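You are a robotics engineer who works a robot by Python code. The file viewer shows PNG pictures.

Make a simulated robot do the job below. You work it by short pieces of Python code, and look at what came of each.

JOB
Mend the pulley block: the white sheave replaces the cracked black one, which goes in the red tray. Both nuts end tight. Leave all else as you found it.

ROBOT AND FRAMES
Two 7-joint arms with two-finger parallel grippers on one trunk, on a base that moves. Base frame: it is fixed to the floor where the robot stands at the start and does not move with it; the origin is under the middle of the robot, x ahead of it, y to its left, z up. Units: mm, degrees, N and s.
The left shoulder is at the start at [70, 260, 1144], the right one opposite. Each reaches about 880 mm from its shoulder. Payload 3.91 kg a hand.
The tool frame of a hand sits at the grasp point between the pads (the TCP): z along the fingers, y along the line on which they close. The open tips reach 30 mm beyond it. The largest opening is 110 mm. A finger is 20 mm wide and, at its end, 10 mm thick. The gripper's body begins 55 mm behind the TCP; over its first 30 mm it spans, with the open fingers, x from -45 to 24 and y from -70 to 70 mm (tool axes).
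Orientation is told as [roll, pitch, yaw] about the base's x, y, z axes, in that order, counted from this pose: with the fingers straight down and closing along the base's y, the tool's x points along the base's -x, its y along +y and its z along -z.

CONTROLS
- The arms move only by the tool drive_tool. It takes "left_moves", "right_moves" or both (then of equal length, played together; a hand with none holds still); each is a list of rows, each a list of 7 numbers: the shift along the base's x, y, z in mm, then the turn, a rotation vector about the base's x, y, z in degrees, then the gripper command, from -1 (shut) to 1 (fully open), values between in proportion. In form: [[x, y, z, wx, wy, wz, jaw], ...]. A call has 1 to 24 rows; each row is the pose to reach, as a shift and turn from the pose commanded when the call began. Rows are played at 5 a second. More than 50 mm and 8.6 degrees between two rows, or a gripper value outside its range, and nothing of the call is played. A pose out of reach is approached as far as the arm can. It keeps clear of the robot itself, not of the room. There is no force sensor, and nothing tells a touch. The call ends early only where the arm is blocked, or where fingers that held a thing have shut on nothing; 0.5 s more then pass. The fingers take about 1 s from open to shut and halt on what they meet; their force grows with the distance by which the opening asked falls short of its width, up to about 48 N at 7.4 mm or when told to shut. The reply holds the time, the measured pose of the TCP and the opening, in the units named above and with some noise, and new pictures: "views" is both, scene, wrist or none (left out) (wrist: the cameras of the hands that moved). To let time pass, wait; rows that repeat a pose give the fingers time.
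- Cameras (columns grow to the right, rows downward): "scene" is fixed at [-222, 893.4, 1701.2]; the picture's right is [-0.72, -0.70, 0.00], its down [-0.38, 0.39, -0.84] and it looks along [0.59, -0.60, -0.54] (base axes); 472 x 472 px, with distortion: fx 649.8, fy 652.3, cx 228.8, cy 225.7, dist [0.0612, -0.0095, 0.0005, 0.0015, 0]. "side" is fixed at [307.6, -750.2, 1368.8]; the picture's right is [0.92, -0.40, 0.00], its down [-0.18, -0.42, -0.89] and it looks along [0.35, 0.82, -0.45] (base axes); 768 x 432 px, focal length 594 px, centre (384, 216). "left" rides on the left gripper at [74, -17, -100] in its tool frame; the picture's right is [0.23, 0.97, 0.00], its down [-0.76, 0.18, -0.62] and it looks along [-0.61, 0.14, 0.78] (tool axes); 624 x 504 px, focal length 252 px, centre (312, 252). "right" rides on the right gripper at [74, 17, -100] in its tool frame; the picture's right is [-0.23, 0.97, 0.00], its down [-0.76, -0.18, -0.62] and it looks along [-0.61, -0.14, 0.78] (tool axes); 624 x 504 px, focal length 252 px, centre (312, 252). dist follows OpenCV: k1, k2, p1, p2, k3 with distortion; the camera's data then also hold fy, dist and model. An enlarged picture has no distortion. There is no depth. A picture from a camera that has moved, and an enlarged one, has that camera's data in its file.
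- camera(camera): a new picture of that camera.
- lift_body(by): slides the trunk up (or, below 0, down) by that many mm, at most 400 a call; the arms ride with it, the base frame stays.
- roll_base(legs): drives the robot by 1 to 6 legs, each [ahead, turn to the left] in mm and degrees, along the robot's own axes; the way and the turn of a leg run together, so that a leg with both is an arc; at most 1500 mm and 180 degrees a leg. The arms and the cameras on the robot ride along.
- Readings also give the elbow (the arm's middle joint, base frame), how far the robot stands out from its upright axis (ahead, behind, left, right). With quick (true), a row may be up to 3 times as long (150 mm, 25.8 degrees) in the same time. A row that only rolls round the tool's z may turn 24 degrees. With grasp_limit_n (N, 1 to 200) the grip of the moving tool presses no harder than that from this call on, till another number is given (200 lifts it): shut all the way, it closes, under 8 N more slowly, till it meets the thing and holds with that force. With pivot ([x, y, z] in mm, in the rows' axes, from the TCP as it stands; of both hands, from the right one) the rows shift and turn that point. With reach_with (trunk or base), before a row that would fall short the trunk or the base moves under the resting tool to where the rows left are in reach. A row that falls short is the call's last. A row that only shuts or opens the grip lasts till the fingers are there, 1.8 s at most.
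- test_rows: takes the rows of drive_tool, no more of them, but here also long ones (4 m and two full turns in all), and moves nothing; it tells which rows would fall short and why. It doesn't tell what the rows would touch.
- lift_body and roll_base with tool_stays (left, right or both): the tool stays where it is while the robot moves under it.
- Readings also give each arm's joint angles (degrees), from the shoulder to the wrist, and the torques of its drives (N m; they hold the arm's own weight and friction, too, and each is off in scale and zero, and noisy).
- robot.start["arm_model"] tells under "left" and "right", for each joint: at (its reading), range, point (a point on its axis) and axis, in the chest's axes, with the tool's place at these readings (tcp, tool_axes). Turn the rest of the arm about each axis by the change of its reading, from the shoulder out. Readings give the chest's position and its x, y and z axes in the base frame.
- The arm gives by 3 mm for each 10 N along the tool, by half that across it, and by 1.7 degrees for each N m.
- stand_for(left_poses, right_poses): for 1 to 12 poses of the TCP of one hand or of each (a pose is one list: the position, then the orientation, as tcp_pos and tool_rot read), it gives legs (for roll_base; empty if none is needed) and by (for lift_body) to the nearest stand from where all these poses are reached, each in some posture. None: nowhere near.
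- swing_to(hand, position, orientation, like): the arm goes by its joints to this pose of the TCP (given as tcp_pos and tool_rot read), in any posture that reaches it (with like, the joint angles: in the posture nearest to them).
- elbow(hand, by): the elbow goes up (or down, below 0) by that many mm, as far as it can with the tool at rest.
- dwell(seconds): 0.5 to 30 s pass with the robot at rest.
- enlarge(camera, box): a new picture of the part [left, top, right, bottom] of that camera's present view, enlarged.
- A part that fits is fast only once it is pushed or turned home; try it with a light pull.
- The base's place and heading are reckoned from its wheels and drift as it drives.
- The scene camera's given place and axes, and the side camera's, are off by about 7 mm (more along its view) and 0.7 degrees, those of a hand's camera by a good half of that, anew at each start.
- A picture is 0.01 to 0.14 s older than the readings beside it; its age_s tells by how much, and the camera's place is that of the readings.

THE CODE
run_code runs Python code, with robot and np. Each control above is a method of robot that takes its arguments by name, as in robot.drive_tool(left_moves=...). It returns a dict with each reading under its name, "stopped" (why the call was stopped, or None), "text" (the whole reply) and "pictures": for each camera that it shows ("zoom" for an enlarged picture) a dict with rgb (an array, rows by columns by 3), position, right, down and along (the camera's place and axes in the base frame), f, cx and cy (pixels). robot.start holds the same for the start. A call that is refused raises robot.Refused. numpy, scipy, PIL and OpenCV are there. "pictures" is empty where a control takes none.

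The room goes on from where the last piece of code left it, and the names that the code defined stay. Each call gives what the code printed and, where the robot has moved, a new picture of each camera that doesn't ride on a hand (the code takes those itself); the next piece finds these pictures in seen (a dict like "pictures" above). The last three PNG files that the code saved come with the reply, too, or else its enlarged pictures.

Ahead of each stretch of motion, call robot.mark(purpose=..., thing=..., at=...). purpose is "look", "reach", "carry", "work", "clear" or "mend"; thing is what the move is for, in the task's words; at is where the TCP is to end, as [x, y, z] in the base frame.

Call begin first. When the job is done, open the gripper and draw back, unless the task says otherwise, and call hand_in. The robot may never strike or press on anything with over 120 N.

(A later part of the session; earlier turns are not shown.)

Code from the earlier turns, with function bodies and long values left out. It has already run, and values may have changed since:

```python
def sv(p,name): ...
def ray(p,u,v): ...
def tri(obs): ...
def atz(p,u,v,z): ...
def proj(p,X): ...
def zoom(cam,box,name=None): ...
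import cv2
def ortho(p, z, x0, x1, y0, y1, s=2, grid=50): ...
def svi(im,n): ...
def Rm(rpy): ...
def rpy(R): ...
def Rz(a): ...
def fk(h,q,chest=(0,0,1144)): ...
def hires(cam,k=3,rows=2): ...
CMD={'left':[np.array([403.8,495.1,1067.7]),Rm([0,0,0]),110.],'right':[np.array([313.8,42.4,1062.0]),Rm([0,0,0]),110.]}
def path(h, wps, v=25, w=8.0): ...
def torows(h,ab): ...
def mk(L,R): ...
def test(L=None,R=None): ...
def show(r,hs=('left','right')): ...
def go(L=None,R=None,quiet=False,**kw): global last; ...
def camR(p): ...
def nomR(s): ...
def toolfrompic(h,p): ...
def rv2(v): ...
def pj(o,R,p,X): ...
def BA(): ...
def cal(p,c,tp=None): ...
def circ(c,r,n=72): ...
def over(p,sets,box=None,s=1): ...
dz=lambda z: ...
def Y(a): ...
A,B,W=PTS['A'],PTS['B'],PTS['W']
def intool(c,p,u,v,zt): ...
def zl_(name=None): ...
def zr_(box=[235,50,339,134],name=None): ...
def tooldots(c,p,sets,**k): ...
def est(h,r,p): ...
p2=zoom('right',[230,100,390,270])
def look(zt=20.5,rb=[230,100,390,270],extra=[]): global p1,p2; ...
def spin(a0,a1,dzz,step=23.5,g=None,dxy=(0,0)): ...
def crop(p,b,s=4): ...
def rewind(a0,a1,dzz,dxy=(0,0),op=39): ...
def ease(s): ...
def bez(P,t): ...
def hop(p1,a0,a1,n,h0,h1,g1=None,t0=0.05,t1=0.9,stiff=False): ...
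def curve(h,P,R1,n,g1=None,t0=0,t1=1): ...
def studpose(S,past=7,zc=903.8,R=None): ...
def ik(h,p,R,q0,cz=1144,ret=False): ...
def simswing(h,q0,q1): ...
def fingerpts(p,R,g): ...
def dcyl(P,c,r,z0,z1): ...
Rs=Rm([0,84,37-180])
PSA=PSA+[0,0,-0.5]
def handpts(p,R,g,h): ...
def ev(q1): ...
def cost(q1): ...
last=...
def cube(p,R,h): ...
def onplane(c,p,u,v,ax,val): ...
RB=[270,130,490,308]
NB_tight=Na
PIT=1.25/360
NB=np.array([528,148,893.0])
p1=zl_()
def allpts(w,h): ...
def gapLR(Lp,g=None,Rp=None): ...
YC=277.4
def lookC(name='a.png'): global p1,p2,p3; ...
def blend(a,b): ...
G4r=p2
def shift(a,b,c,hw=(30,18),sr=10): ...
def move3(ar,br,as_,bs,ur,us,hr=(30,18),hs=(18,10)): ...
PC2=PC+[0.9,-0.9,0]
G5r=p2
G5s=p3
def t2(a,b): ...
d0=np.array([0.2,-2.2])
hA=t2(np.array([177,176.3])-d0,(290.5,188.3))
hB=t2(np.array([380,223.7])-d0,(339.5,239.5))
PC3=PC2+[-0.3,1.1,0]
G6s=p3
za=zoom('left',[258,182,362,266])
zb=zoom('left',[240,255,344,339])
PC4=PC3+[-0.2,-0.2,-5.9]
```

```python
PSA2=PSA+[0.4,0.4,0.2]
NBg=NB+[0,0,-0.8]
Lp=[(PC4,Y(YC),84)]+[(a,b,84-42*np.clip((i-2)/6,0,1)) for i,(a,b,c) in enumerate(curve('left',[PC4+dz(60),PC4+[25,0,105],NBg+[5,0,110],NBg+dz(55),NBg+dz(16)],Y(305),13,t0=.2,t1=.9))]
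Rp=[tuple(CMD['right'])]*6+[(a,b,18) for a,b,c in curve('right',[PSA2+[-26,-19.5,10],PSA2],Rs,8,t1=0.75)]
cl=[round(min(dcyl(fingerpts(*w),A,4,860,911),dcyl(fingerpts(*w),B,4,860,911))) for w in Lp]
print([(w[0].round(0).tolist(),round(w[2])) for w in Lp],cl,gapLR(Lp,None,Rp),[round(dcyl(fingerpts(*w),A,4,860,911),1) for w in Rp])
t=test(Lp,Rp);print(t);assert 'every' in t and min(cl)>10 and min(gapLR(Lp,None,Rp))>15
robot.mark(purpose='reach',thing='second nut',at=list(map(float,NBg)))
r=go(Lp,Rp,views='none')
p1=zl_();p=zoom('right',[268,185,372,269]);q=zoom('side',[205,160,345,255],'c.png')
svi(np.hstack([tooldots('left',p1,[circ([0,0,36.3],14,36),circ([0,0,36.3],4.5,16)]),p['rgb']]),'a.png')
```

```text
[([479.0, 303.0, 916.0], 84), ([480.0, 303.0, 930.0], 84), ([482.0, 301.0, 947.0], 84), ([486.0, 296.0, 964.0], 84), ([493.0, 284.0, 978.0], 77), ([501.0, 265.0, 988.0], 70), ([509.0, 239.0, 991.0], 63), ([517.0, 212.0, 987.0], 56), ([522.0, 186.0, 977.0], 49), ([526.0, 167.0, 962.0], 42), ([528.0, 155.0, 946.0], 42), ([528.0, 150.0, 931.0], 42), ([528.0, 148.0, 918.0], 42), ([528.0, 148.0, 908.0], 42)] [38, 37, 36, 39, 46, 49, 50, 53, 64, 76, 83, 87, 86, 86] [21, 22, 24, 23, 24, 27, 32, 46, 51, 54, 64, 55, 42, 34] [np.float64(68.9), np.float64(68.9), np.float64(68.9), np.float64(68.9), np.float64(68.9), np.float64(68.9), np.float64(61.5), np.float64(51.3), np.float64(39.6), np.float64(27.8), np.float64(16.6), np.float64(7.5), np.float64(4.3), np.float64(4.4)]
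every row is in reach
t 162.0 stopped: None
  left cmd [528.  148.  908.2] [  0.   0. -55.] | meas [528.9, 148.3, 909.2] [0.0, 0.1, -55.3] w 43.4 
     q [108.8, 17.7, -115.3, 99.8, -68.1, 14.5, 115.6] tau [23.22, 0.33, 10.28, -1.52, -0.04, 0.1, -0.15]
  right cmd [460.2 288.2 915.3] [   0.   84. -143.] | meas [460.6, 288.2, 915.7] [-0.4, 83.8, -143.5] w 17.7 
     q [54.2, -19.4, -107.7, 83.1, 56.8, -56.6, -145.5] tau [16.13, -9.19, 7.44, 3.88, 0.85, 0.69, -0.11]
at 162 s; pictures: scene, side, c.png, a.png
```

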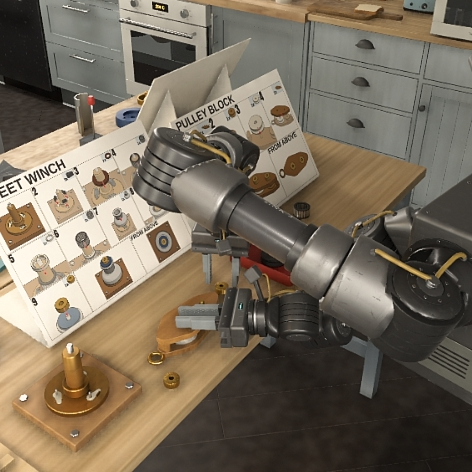

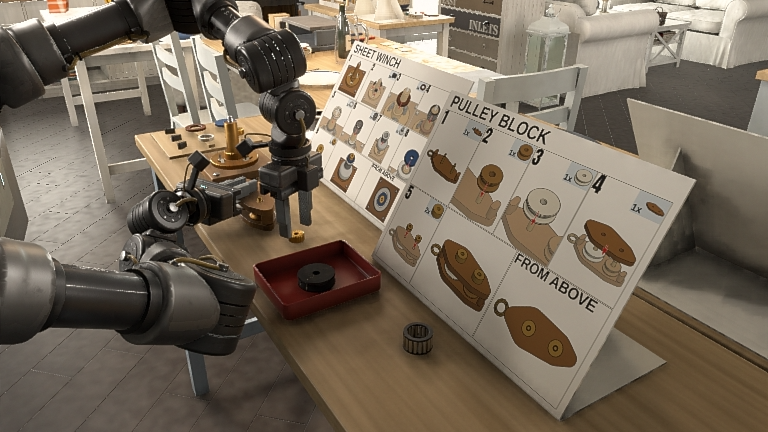

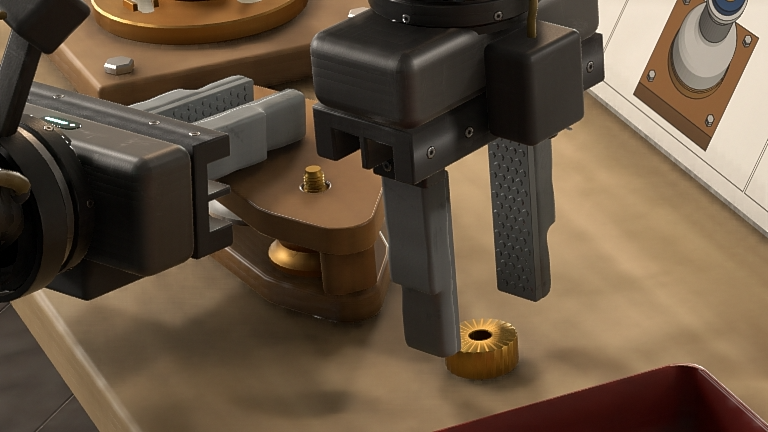

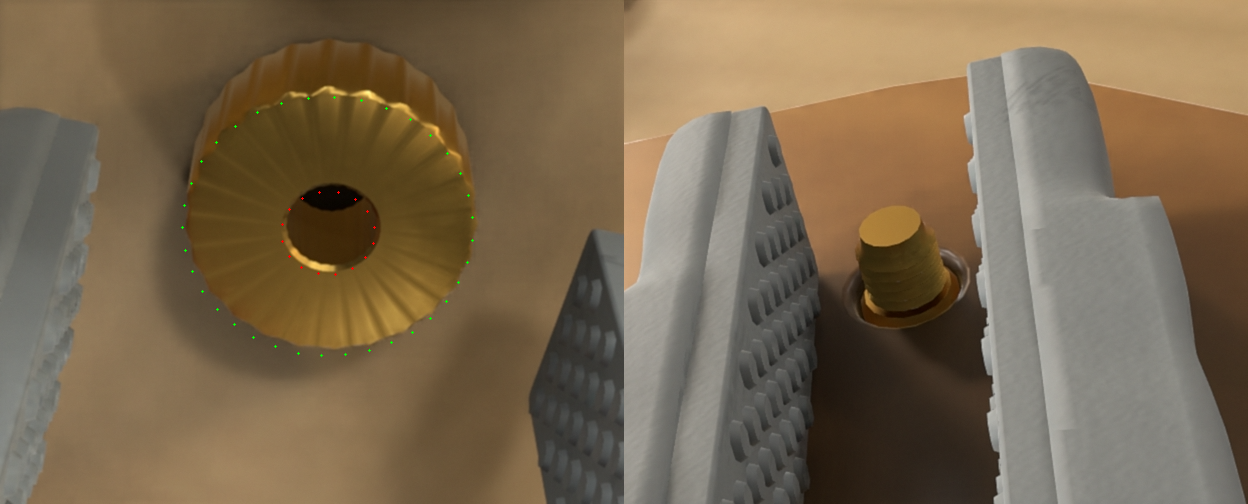

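```python
o=intool('left',p1,331,228,37);print(o)
p0,R_,_=CMD['left'];pg=p0+R_@np.array([o[0],o[1],0])*0.8+dz(-16.6)
r=go([(p0+(pg-p0)*s,R_,g) for s,g in ((.2,42),(.55,40),(.85,38),(1,36))]+[(pg,R_,0)],[(PSA2,Rs,g) for g in (18,18,18,14,0)],views='none',grasp_limit_n=35)
assert 24<r['left_grip_width']<29 and 5<r['right_grip_width']<9
robot.mark(purpose='carry',thing='second nut',at=[486.9,241,939.5])
pS=np.array([487.2,241.2,946.5])
Lp=curve('left',[pg+dz(95),[497,215,985],pS+dz(20),pS],Y(345),12,t0=.15,t1=.85)
print([w[0].round(0).tolist() for w in Lp],gapLR(Lp,27,[(PSA2+dz(1),Rs,6.6)]))
r=go(Lp,views='none')
i1=look(rb=RB);q=zoom('side',[215,160,295,230]);sv(q,'c.png');svi(i1,'a.png');print(est('left',r,p1)[0])
```

```text
[ 0.33956612  0.21418927 37.        ]
t 164.0 stopped: None
  left cmd [528.  148.3 891.6] [  0.   0. -55.] | meas [527.1, 149.8, 892.8] [0.0, 0.1, -55.3] w 26.7 
     q [107.7, 17.5, -116.8, 99.8, -66.3, 13.1, 115.8] tau [22.86, -0.2, 10.03, -1.75, -0.17, 0.03, -0.1]
  right cmd [460.2 288.2 915.3] [   0.   84. -143.] | meas [461.1, 288.6, 914.9] [-0.2, 83.9, -143.1] w 6.4 
     q [54.4, -19.3, -107.4, 83.3, 56.4, -56.7, -145.5] tau [15.88, -9.9, 6.72, 3.49, 0.89, 0.71, -0.07]
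[[528.0, 149.0, 910.0], [526.0, 153.0, 929.0], [522.0, 161.0, 947.0], [517.0, 173.0, 961.0], [510.0, 187.0, 969.0], [504.0, 202.0, 973.0], [498.0, 216.0, 971.0], [493.0, 227.0, 967.0], [490.0, 234.0, 962.0], [488.0, 239.0, 956.0], [487.0, 241.0, 951.0], [487.0, 241.0, 946.0]] [34, 42, 45, 47, 43, 31, 21, 17, 18, 14, 12, 11]
t 166.7 stopped: None
  left cmd [487.2 241.2 946.5] [  0.   0. -15.] | meas [486.5, 241.5, 947.3] [-0.1, 0.2, -15.0] w 26.7 
     q [116.3, 33.0, -116.4, 114.0, -70.6, 15.5, 153.6] tau [20.21, -1.37, 10.05, -1.95, 0.03, 0.0, -0.18]
[487.03124241 241.29805011 947.58294139]
at 167 s; pictures: scene, side, c.png, a.png
```

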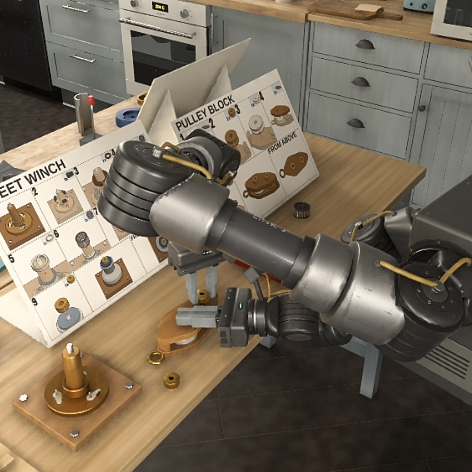

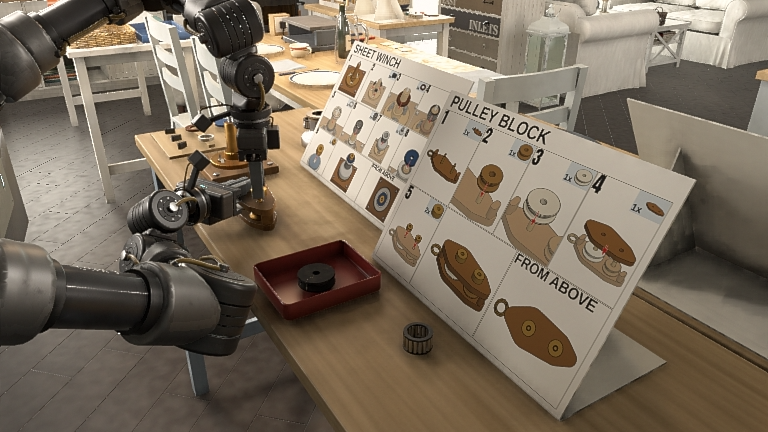

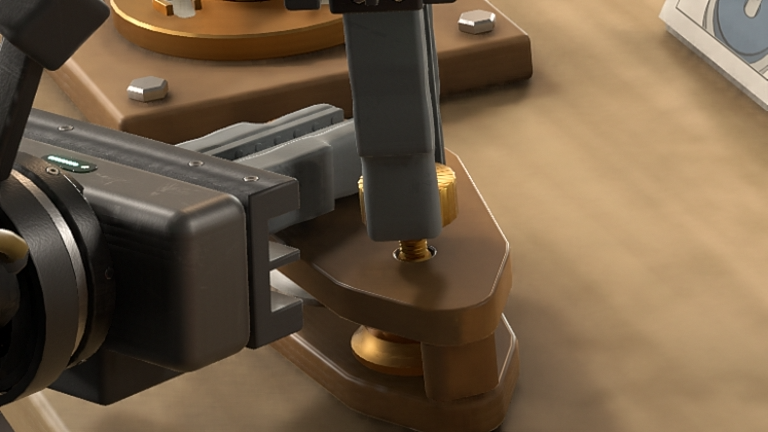

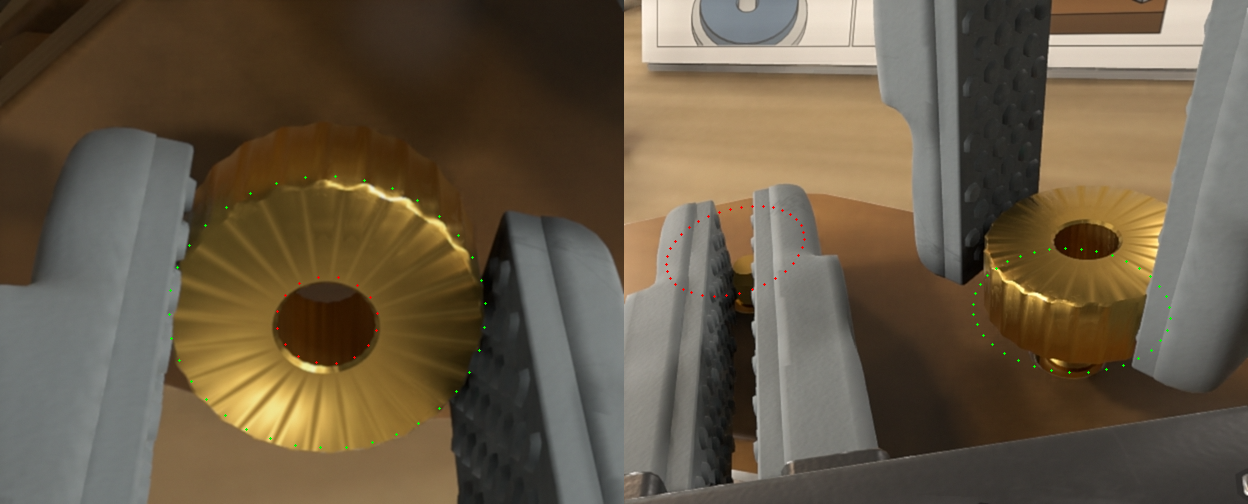

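```python
Er=est('right',last,p2)
zr=zoom('right',[378,187,482,271]);cR=cal(zr,'right',Er);cq=cal(q,'side');c2=cal(p2,'right',Er)
n=atz(c2,463,240,927.2);print('nut',n,'hole',atz(c2,445,357,902.5))
def aty(p,u,v,y):
    o,d=ray(p,u,v);return (o+d*(y-o[1])/d[1]).round(2)
print('side nut',aty(cq,408,190,241),'stud',aty(cq,414.5,253,241))
svi(np.hstack([over(cR,[circ(n,14,36),circ(n,4.5,16),circ(n-dz(12),14,36),circ([n[0],n[1],902.5],5.8,24)],s=1.5),over(cq,[circ(n,14,36),circ(n-dz(12),14,36),circ([n[0],n[1],902.5],5.8,24)],[340,150,480,276],6)]),'a.png')
```

```text
nut [486.07709369 240.07698844 927.2       ] hole [485.91801529 240.35309309 902.5       ]
side nut [487.26 241.   923.12] stud [487.27 241.   902.6 ]
at 167 s; pictures: a.png
```

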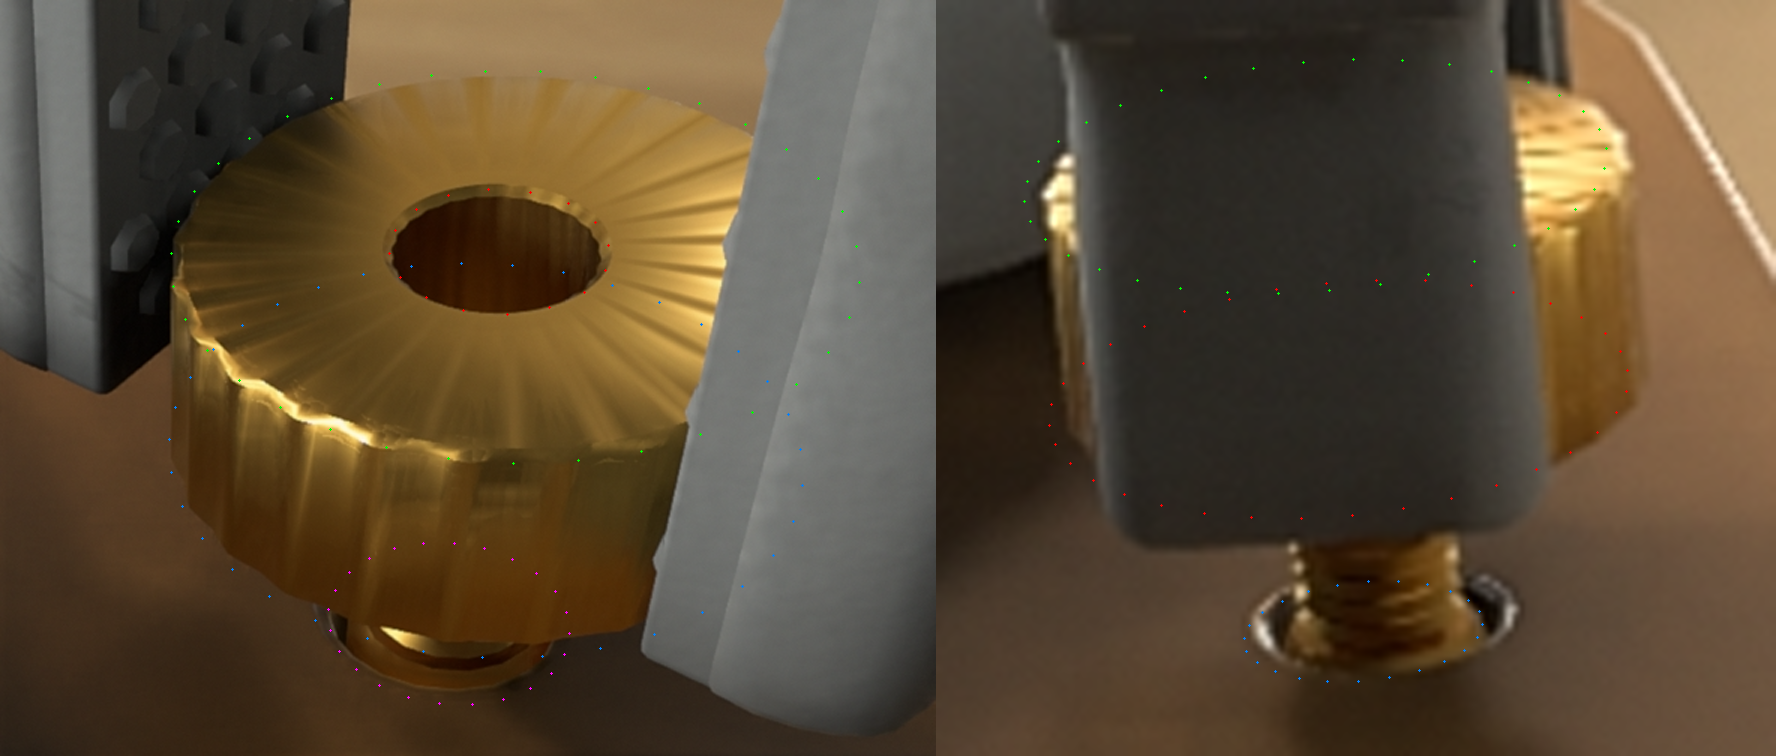

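```python
pS2=pS+[0,0.4,-9.0]
r=go([(pS2+dz(z),Y(345),0) for z in (7,4.5,2,0)],views='none')
i0=look(rb=RB);Na=p1
assert r['left_tcp_pos'][2]<942.5
robot.mark(purpose='work',thing='second nut',at=[487,241.5,934.5])
r=go(spin(345,28,-317*PIT),views='none');show(r,['right'])
i1=look(rb=RB);Nb=p1
svi(np.vstack([i0,i1]),'a.png');svi(np.hstack([crop(N,[260,260,390,400]) for N in (Na,Nb)]),'b.png')
```

```text
t 167.9 stopped: None
  left cmd [487.2 241.6 937.5] [  0.   0. -15.] | meas [486.6, 242.1, 940.1] [0.0, 0.1, -15.0] w 26.7 
     q [115.8, 32.6, -117.7, 114.1, -69.3, 14.4, 153.8] tau [19.37, -2.31, 9.14, -1.76, 0.31, 0.11, -0.13]
t 171.2 stopped: None
  left cmd [487.2 241.6 936.4] [ 0.  0. 28.] | meas [486.2, 241.3, 938.8] [0.1, 0.0, 28.1] w 26.7 
     q [121.3, 29.7, -127.4, 114.9, -60.4, 16.1, -161.4] tau [17.88, -2.32, 7.8, -1.81, 0.35, 0.13, -0.17]
t 171.2 stopped: None
  right cmd [460.2 288.2 915.3] [   0.   84. -143.] | meas [461.0, 288.6, 914.9] [-0.1, 83.9, -143.0] w 6.4 
     q [54.3, -19.3, -107.4, 83.2, 56.4, -56.6, -145.5] tau [16.5, -10.35, 6.84, 4.17, 0.82, 0.89, -0.05]
at 171 s; pictures: scene, side, a.png, b.png
```

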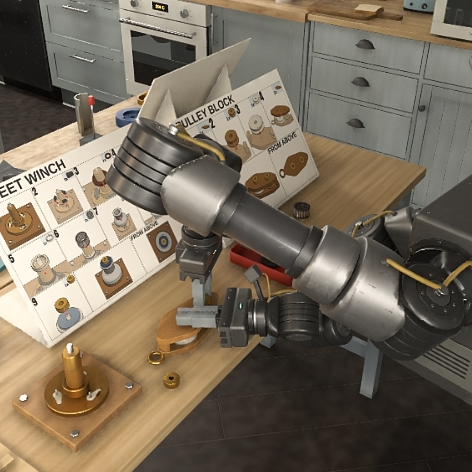

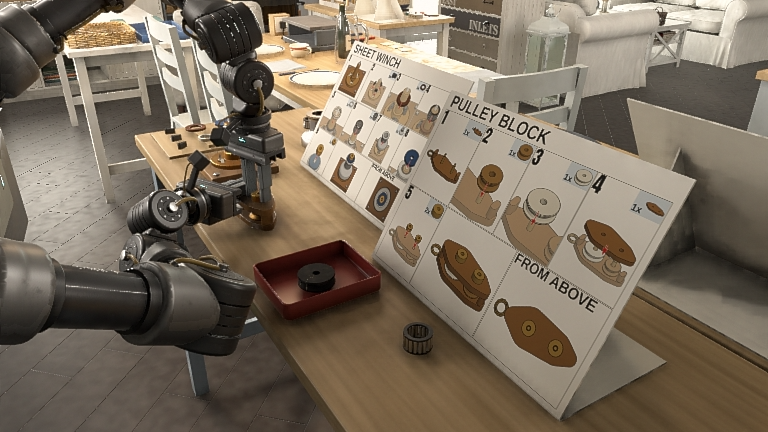

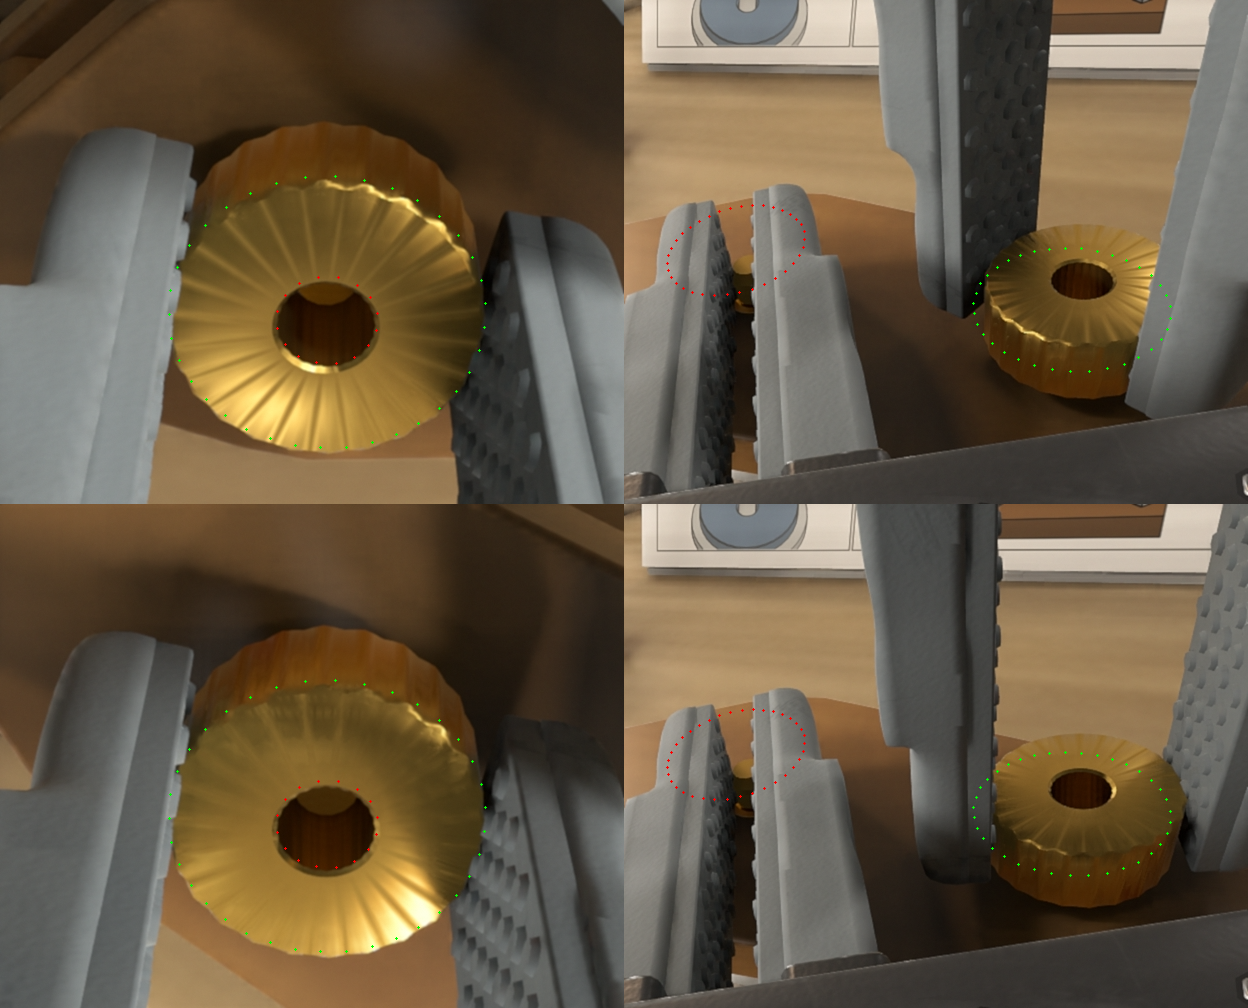

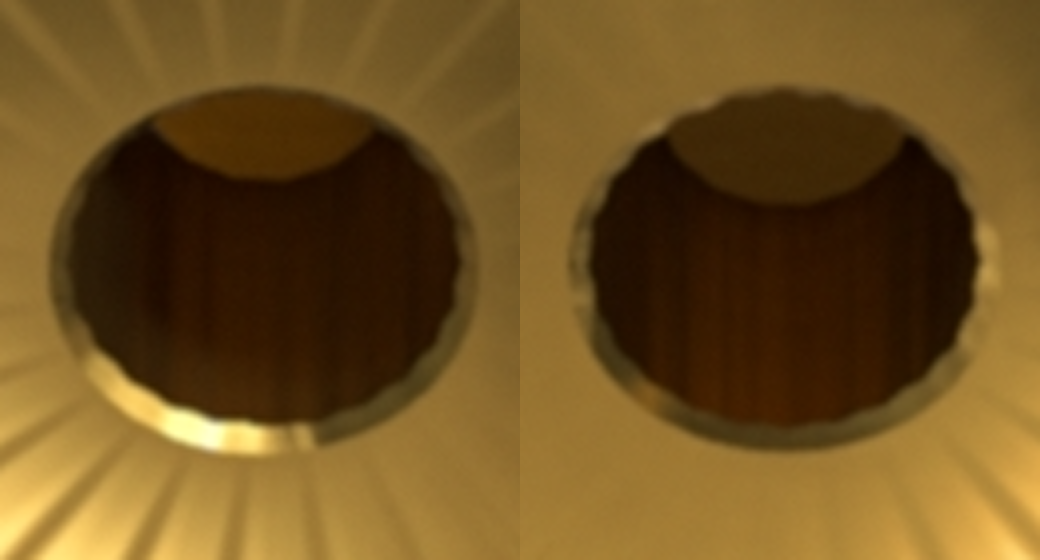

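```python
ims=[]
for k in range(3):
    r=go(rewind(28,343,1.4 if k==0 else 0,op=35),views='none',quiet=True)
    assert 24<r['left_grip_width']<29 and r['right_grip_width']>5
    r=go(spin(343,28,-315*PIT),views='none')
    ims.append(crop(zl_(),[260,260,390,400],4))
    assert abs(r['left_joint torques'][6]+0.13)<0.25
show(r,['right'])
svi(look(rb=RB),'a.png');svi(np.hstack(ims[1:]+[crop(NB_tight,[260,260,390,400],4)]),'b.png')
```

```text
t 179.4 stopped: None
  left cmd [487.2 241.6 936.7] [ 0.  0. 28.] | meas [487.5, 241.9, 936.8] [0.1, -0.1, 28.0] w 26.4 
     q [121.9, 29.1, -128.9, 114.8, -59.0, 16.1, -161.3] tau [20.17, -1.73, 8.21, -1.98, -0.6, -0.17, -0.22]
t 187.9 stopped: None
  left cmd [487.2 241.6 935.6] [ 0.  0. 28.] | meas [486.7, 241.6, 936.3] [0.0, 0.0, 27.9] w 27.0 
     q [120.6, 29.9, -126.8, 114.8, -60.9, 15.6, -161.7] tau [20.45, -1.16, 8.21, -2.46, -0.45, -0.06, -0.17]
t 196.2 stopped: None
  left cmd [487.2 241.6 934.5] [ 0.  0. 28.] | meas [486.8, 239.3, 935.2] [0.0, -0.2, 27.9] w 26.3 
     q [120.7, 29.9, -126.9, 115.0, -60.8, 15.4, -161.5] tau [21.09, -0.77, 8.94, -1.75, -0.75, 0.01, -0.19]
t 196.2 stopped: None
  right cmd [460.2 288.2 915.3] [   0.   84. -143.] | meas [459.1, 288.7, 915.3] [-0.2, 83.8, -143.3] w 6.4 
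     q [54.4, -19.3, -107.5, 83.4, 56.8, -56.8, -145.7] tau [15.89, -9.13, 7.19, 3.18, 0.9, 0.57, -0.03]
at 196 s; pictures: scene, side, a.png, b.png
```

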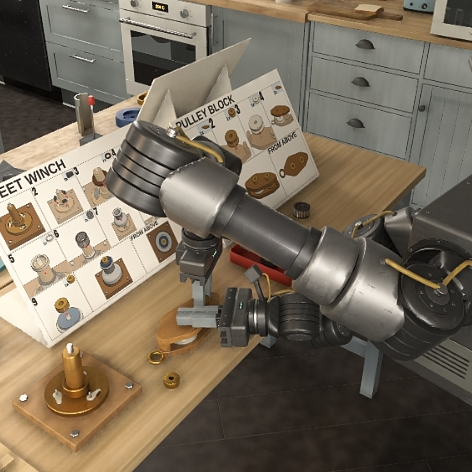

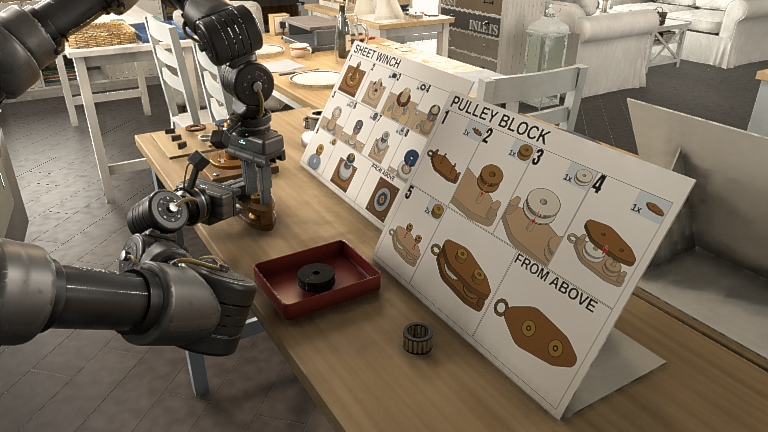

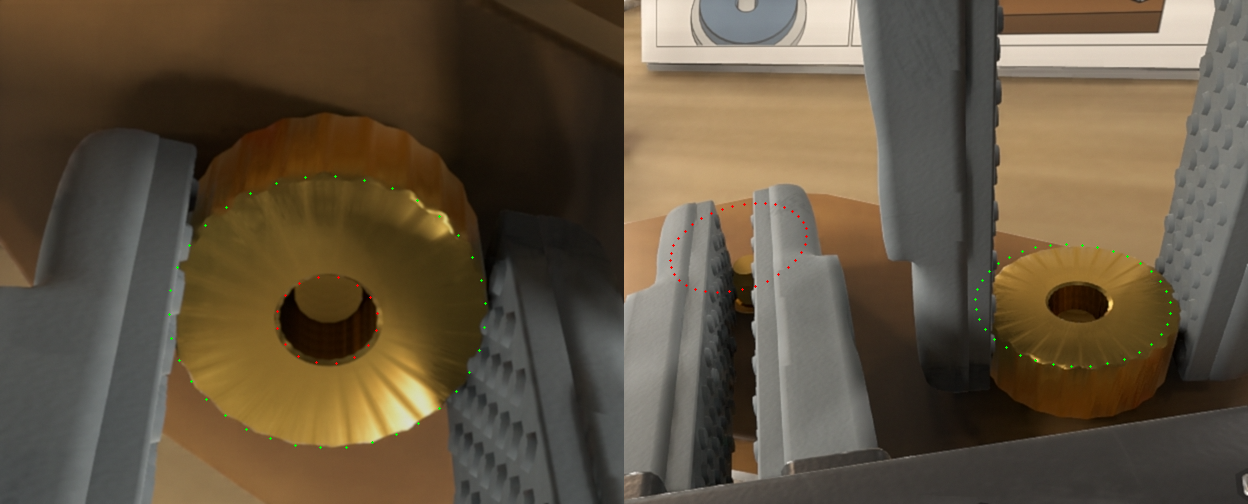

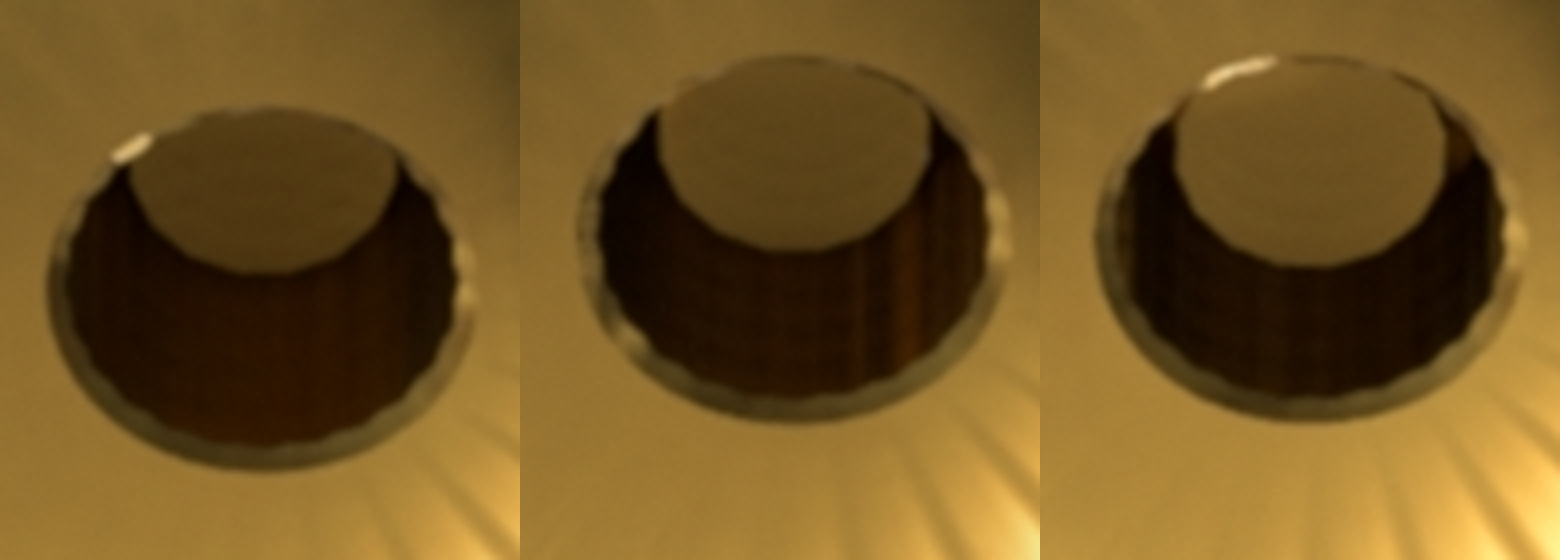

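```python
def nutcentre(p):
    g=cv2.cvtColor(p['rgb'],cv2.COLOR_RGB2GRAY).astype(np.float32);g=cv2.GaussianBlur(g,(0,0),0.8);pc=cal(p,'left',(np.zeros(3),np.eye(3)));best=None
    a=np.linspace(0,2*np.pi,720,endpoint=False);rr=np.linspace(7.5,12.5,11)
    from scipy.ndimage import gaussian_filter1d
    for x in np.arange(-2,2.01,.2):
        for y in np.arange(-.6,.61,.2):
            X=np.stack([x+rr[:,None]*np.cos(a),y+rr[:,None]*np.sin(a),np.full((11,720),20.5)],-1);uv=proj(pc,X).astype(np.float32)-.5
            s=np.log(cv2.remap(g,uv[...,0],uv[...,1],cv2.INTER_LINEAR)+5).mean(0);s=np.abs(s-gaussian_filter1d(s,8,mode='wrap'))
            F=np.fft.rfft(s)
            if best is None or abs(F[24])>best[0]:best=(abs(F[24]),x,y,np.degrees(np.angle(F[24]))/24,int(np.argmax(np.abs(F[15:40]))+15))
    return np.round(best,2)
print(nutcentre(Na),nutcentre(Nb))
r=go(rewind(28,280,0,op=35),views='none',grasp_limit_n=200)
T0=zl_();print(nutcentre(T0))
r=go(spin(280,130,-150*PIT),views='none');T1=zl_();print(nutcentre(T1));show(r,['right'])
svi(look(rb=RB),'a.png');svi(np.hstack([crop(N,[260,260,390,400]) for N in (T0,T1,NB_tight)]),'b.png')
```

```text
[ 6.5  -0.6   0.    6.68 24.  ] [ 2.81 -1.2   0.4   5.38 24.  ]
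t 199.9 stopped: None
  left cmd [487.2 241.6 934.5] [  0.   0. -80.] | meas [486.9, 239.3, 935.3] [-0.1, 0.2, -79.8] w 26.8 
     q [113.8, 33.0, -115.2, 113.9, -71.5, 13.5, 88.9] tau [20.51, -1.1, 10.09, -1.45, -0.28, -0.08, -0.14]
[ 1.99 -0.6   0.   -5.66 24.  ]
t 201.9 stopped: None
  left cmd [487.2 241.6 934. ] [  0.   0. 130.] | meas [486.9, 239.4, 934.8] [-0.1, 0.3, 129.9] w 26.7 
     q [118.8, 31.0, -123.8, 114.7, -63.6, 14.8, -60.2] tau [20.16, -1.21, 9.2, -1.42, -0.26, -0.02, -0.17]
[10.71 -0.6   0.2  -4.32 24.  ]
t 201.9 stopped: None
  right cmd [460.2 288.2 915.3] [   0.   84. -143.] | meas [459.2, 289.0, 915.3] [-0.1, 83.9, -143.0] w 6.4 
     q [54.3, -19.3, -107.5, 83.4, 56.5, -56.6, -145.6] tau [16.18, -9.82, 6.61, 3.85, 1.11, 0.53, -0.08]
at 202 s; pictures: scene, side, a.png, b.png
```

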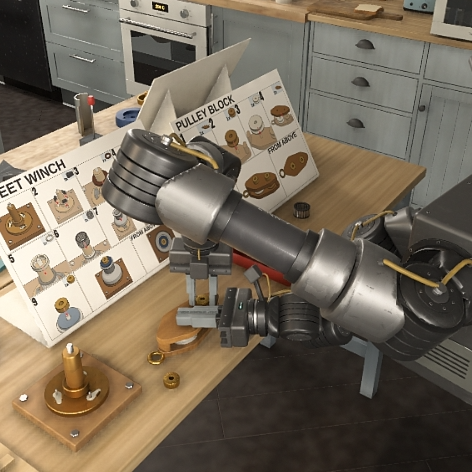

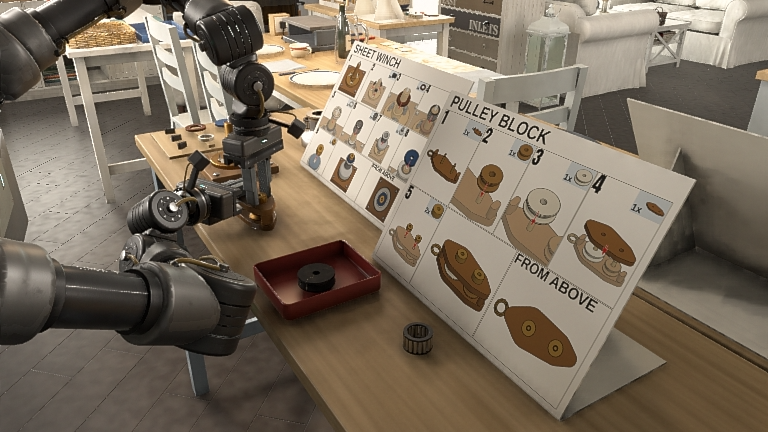

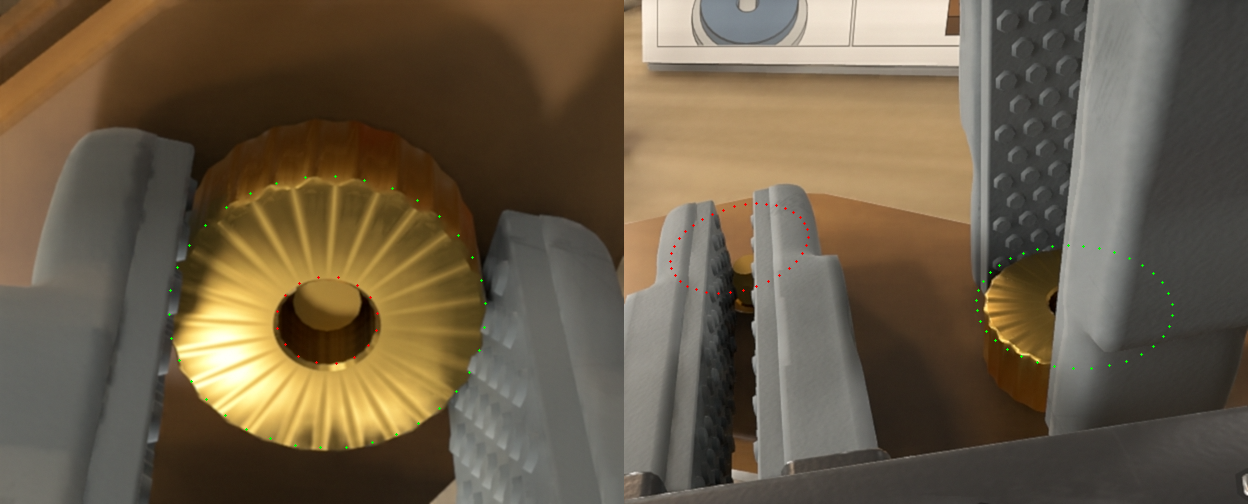

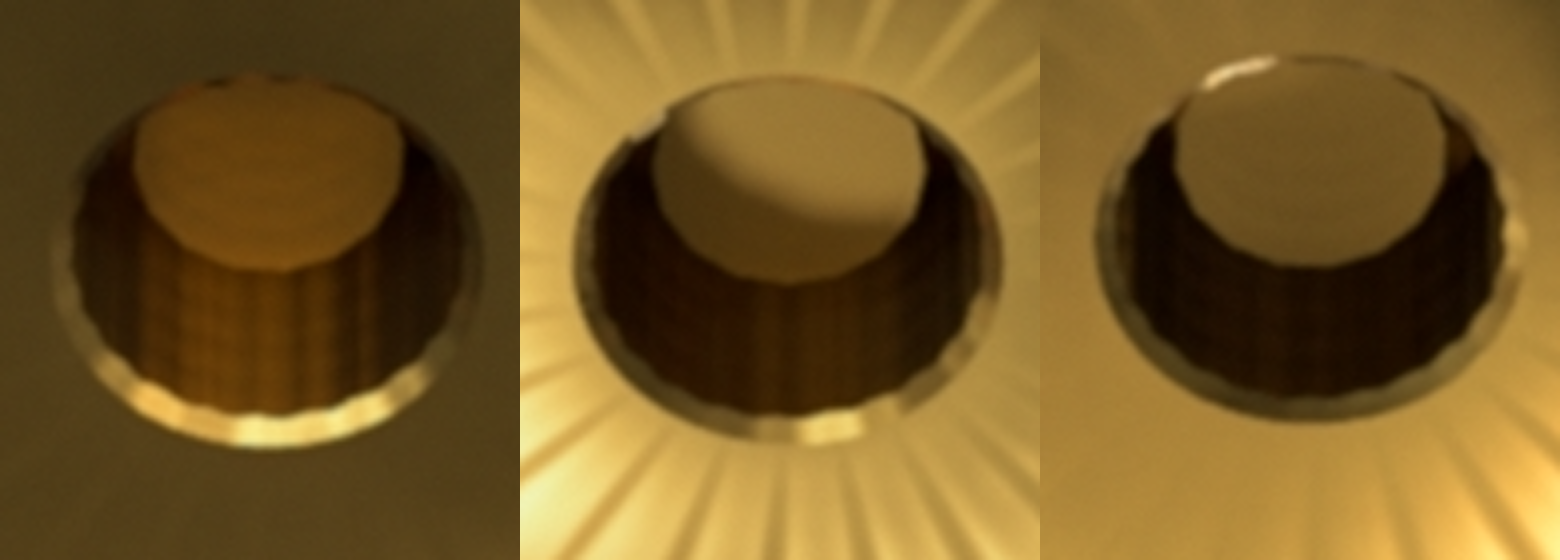

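```python
def snug(a,step=8,nmax=8,lim=-0.45):
    ph0=nutcentre(zl_())[3];s0=zoom('side',[215,160,295,230])
    for k in range(nmax):
        p=CMD['left'][0]
        r=go([(p,Y(a-step/2),0),(p,Y(a-step),0)],views='none',quiet=True);a-=step
        nc=nutcentre(zl_());sl=(nc[3]-ph0+7.5)%15-7.5
        print('yaw',a,'meas',r['left_tool_rot'],'tau7',r['left_joint torques'][6],'w',r['left_grip_width'],'nut',nc,'slip',round(sl,1),'R',r['right_tcp_pos'],r['right_grip_width'],r['right_joint torques'])
        if r['left_joint torques'][6]<lim or abs(sl)>3: break
    return a
aB=snug(130)
svi(look(rb=RB),'a.png');svi(np.hstack([crop(N,[260,260,390,400]) for N in (T1,p1,NB_tight)]),'b.png');T2=p1
```

```text
yaw 122 meas [-0.1, 0.2, 121.8] tau7 -0.16 w 26.7 nut [ 9.55 -0.6   0.2  -4.42 24.  ] slip -0.1 R [459.2, 289.0, 915.3] 6.4 [16.12, -9.66, 6.68, 3.56, 0.98, 0.6, -0.1]
yaw 114 meas [0.0, 0.2, 113.8] tau7 -0.18 w 26.7 nut [ 9.95 -0.8  -0.4  -7.2  24.  ] slip -2.9 R [459.2, 289.0, 915.3] 6.4 [15.88, -9.17, 6.9, 4.19, 0.83, 0.67, -0.04]
yaw 106 meas [0.0, 0.2, 105.9] tau7 -0.22 w 26.7 nut [10.35 -0.8  -0.2  -6.59 24.  ] slip -2.3 R [459.3, 289.0, 915.3] 6.4 [15.85, -9.3, 6.83, 3.91, 0.93, 0.7, 0.0]
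yaw 98 meas [0.0, 0.2, 98.2] tau7 -0.3 w 26.7 nut [10.22 -0.6   0.   -5.47 24.  ] slip -1.1 R [459.3, 289.1, 915.3] 6.4 [15.8, -10.05, 6.49, 3.74, 0.92, 0.64, -0.12]
yaw 90 meas [0.1, 0.4, 90.6] tau7 -0.36 w 26.7 nut [ 8.38 -0.   -0.2  -4.08 24.  ] slip 0.2 R [459.5, 289.2, 915.3] 6.4 [16.15, -9.52, 6.4, 4.58, 0.77, 0.73, -0.07]
yaw 82 meas [0.1, 0.0, 82.3] tau7 -0.27 w 26.3 nut [ 6.68 -0.4   0.    4.53 24.  ] slip -6.1 R [459.6, 289.2, 915.3] 6.4 [15.56, -9.7, 6.65, 4.49, 0.72, 0.67, -0.04]
at 207 s; pictures: scene, side, a.png, b.png
```

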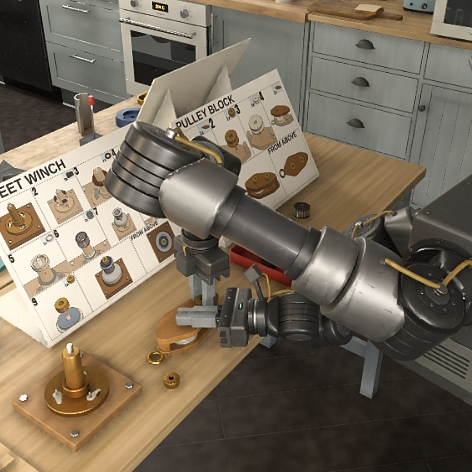

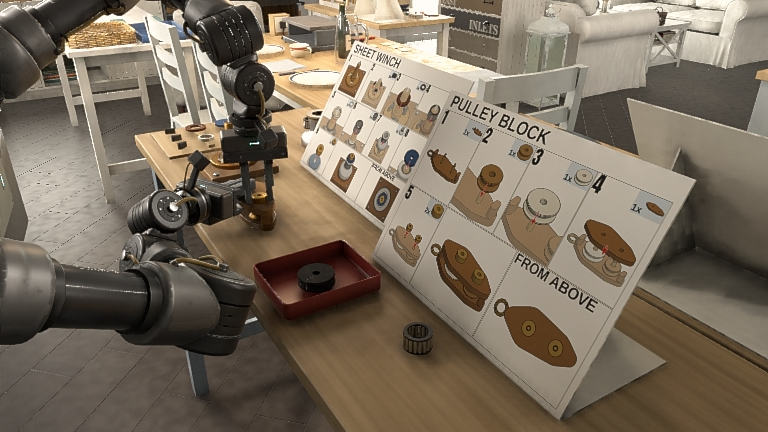

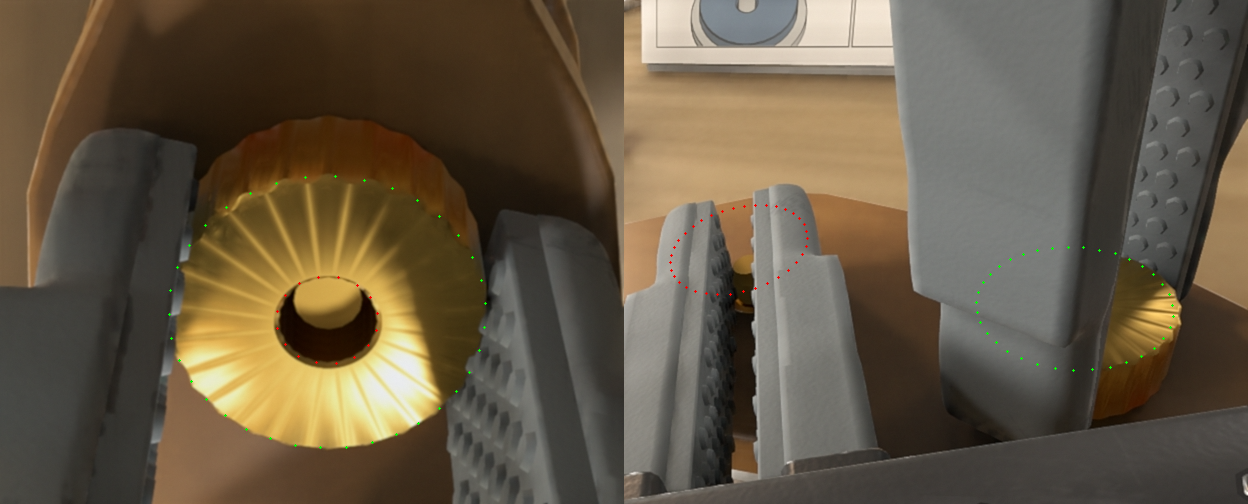

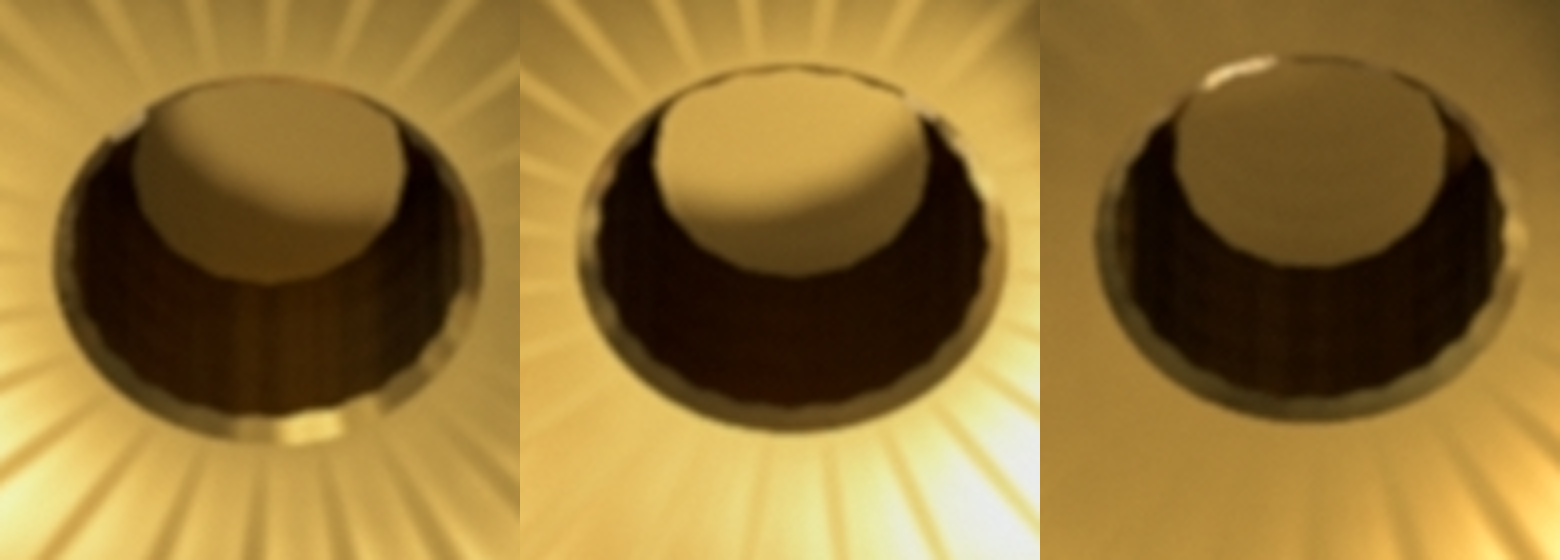

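```python
b0=zoom('right',[400,195,504,279]);s0=zoom('side',[235,175,285,215])
p=CMD['left'][0]
r=go([(p,Y(a),0) for a in (78,74,70)],views='none');aB=70
b1=zoom('right',[400,195,504,279]);s1=zoom('side',[235,175,285,215]);T3=zl_();print(nutcentre(T2),nutcentre(T3))
svi(np.hstack([b0['rgb'],b1['rgb']]),'a.png');svi(np.hstack([crop(s0,[290,130,470,290],3),crop(s1,[290,130,470,290],3)]),'b.png')
svi(np.hstack([T2['rgb'],T3['rgb']]),'c.png')
```

```text
t 207.5 stopped: None
  left cmd [487.2 241.6 934. ] [ 0.  0. 70.] | meas [486.1, 241.4, 934.7] [0.2, 0.0, 70.8] w 26.3 
     q [119.6, 30.4, -125.4, 114.5, -62.3, 15.5, -119.3] tau [20.45, -1.86, 10.43, -3.61, 0.12, -0.81, -0.59]
[ 6.97 -0.4   0.    4.54 24.  ] [ 5.29 -0.    0.   -6.72 24.  ]
at 207 s; pictures: scene, side, a.png, b.png, c.png
```

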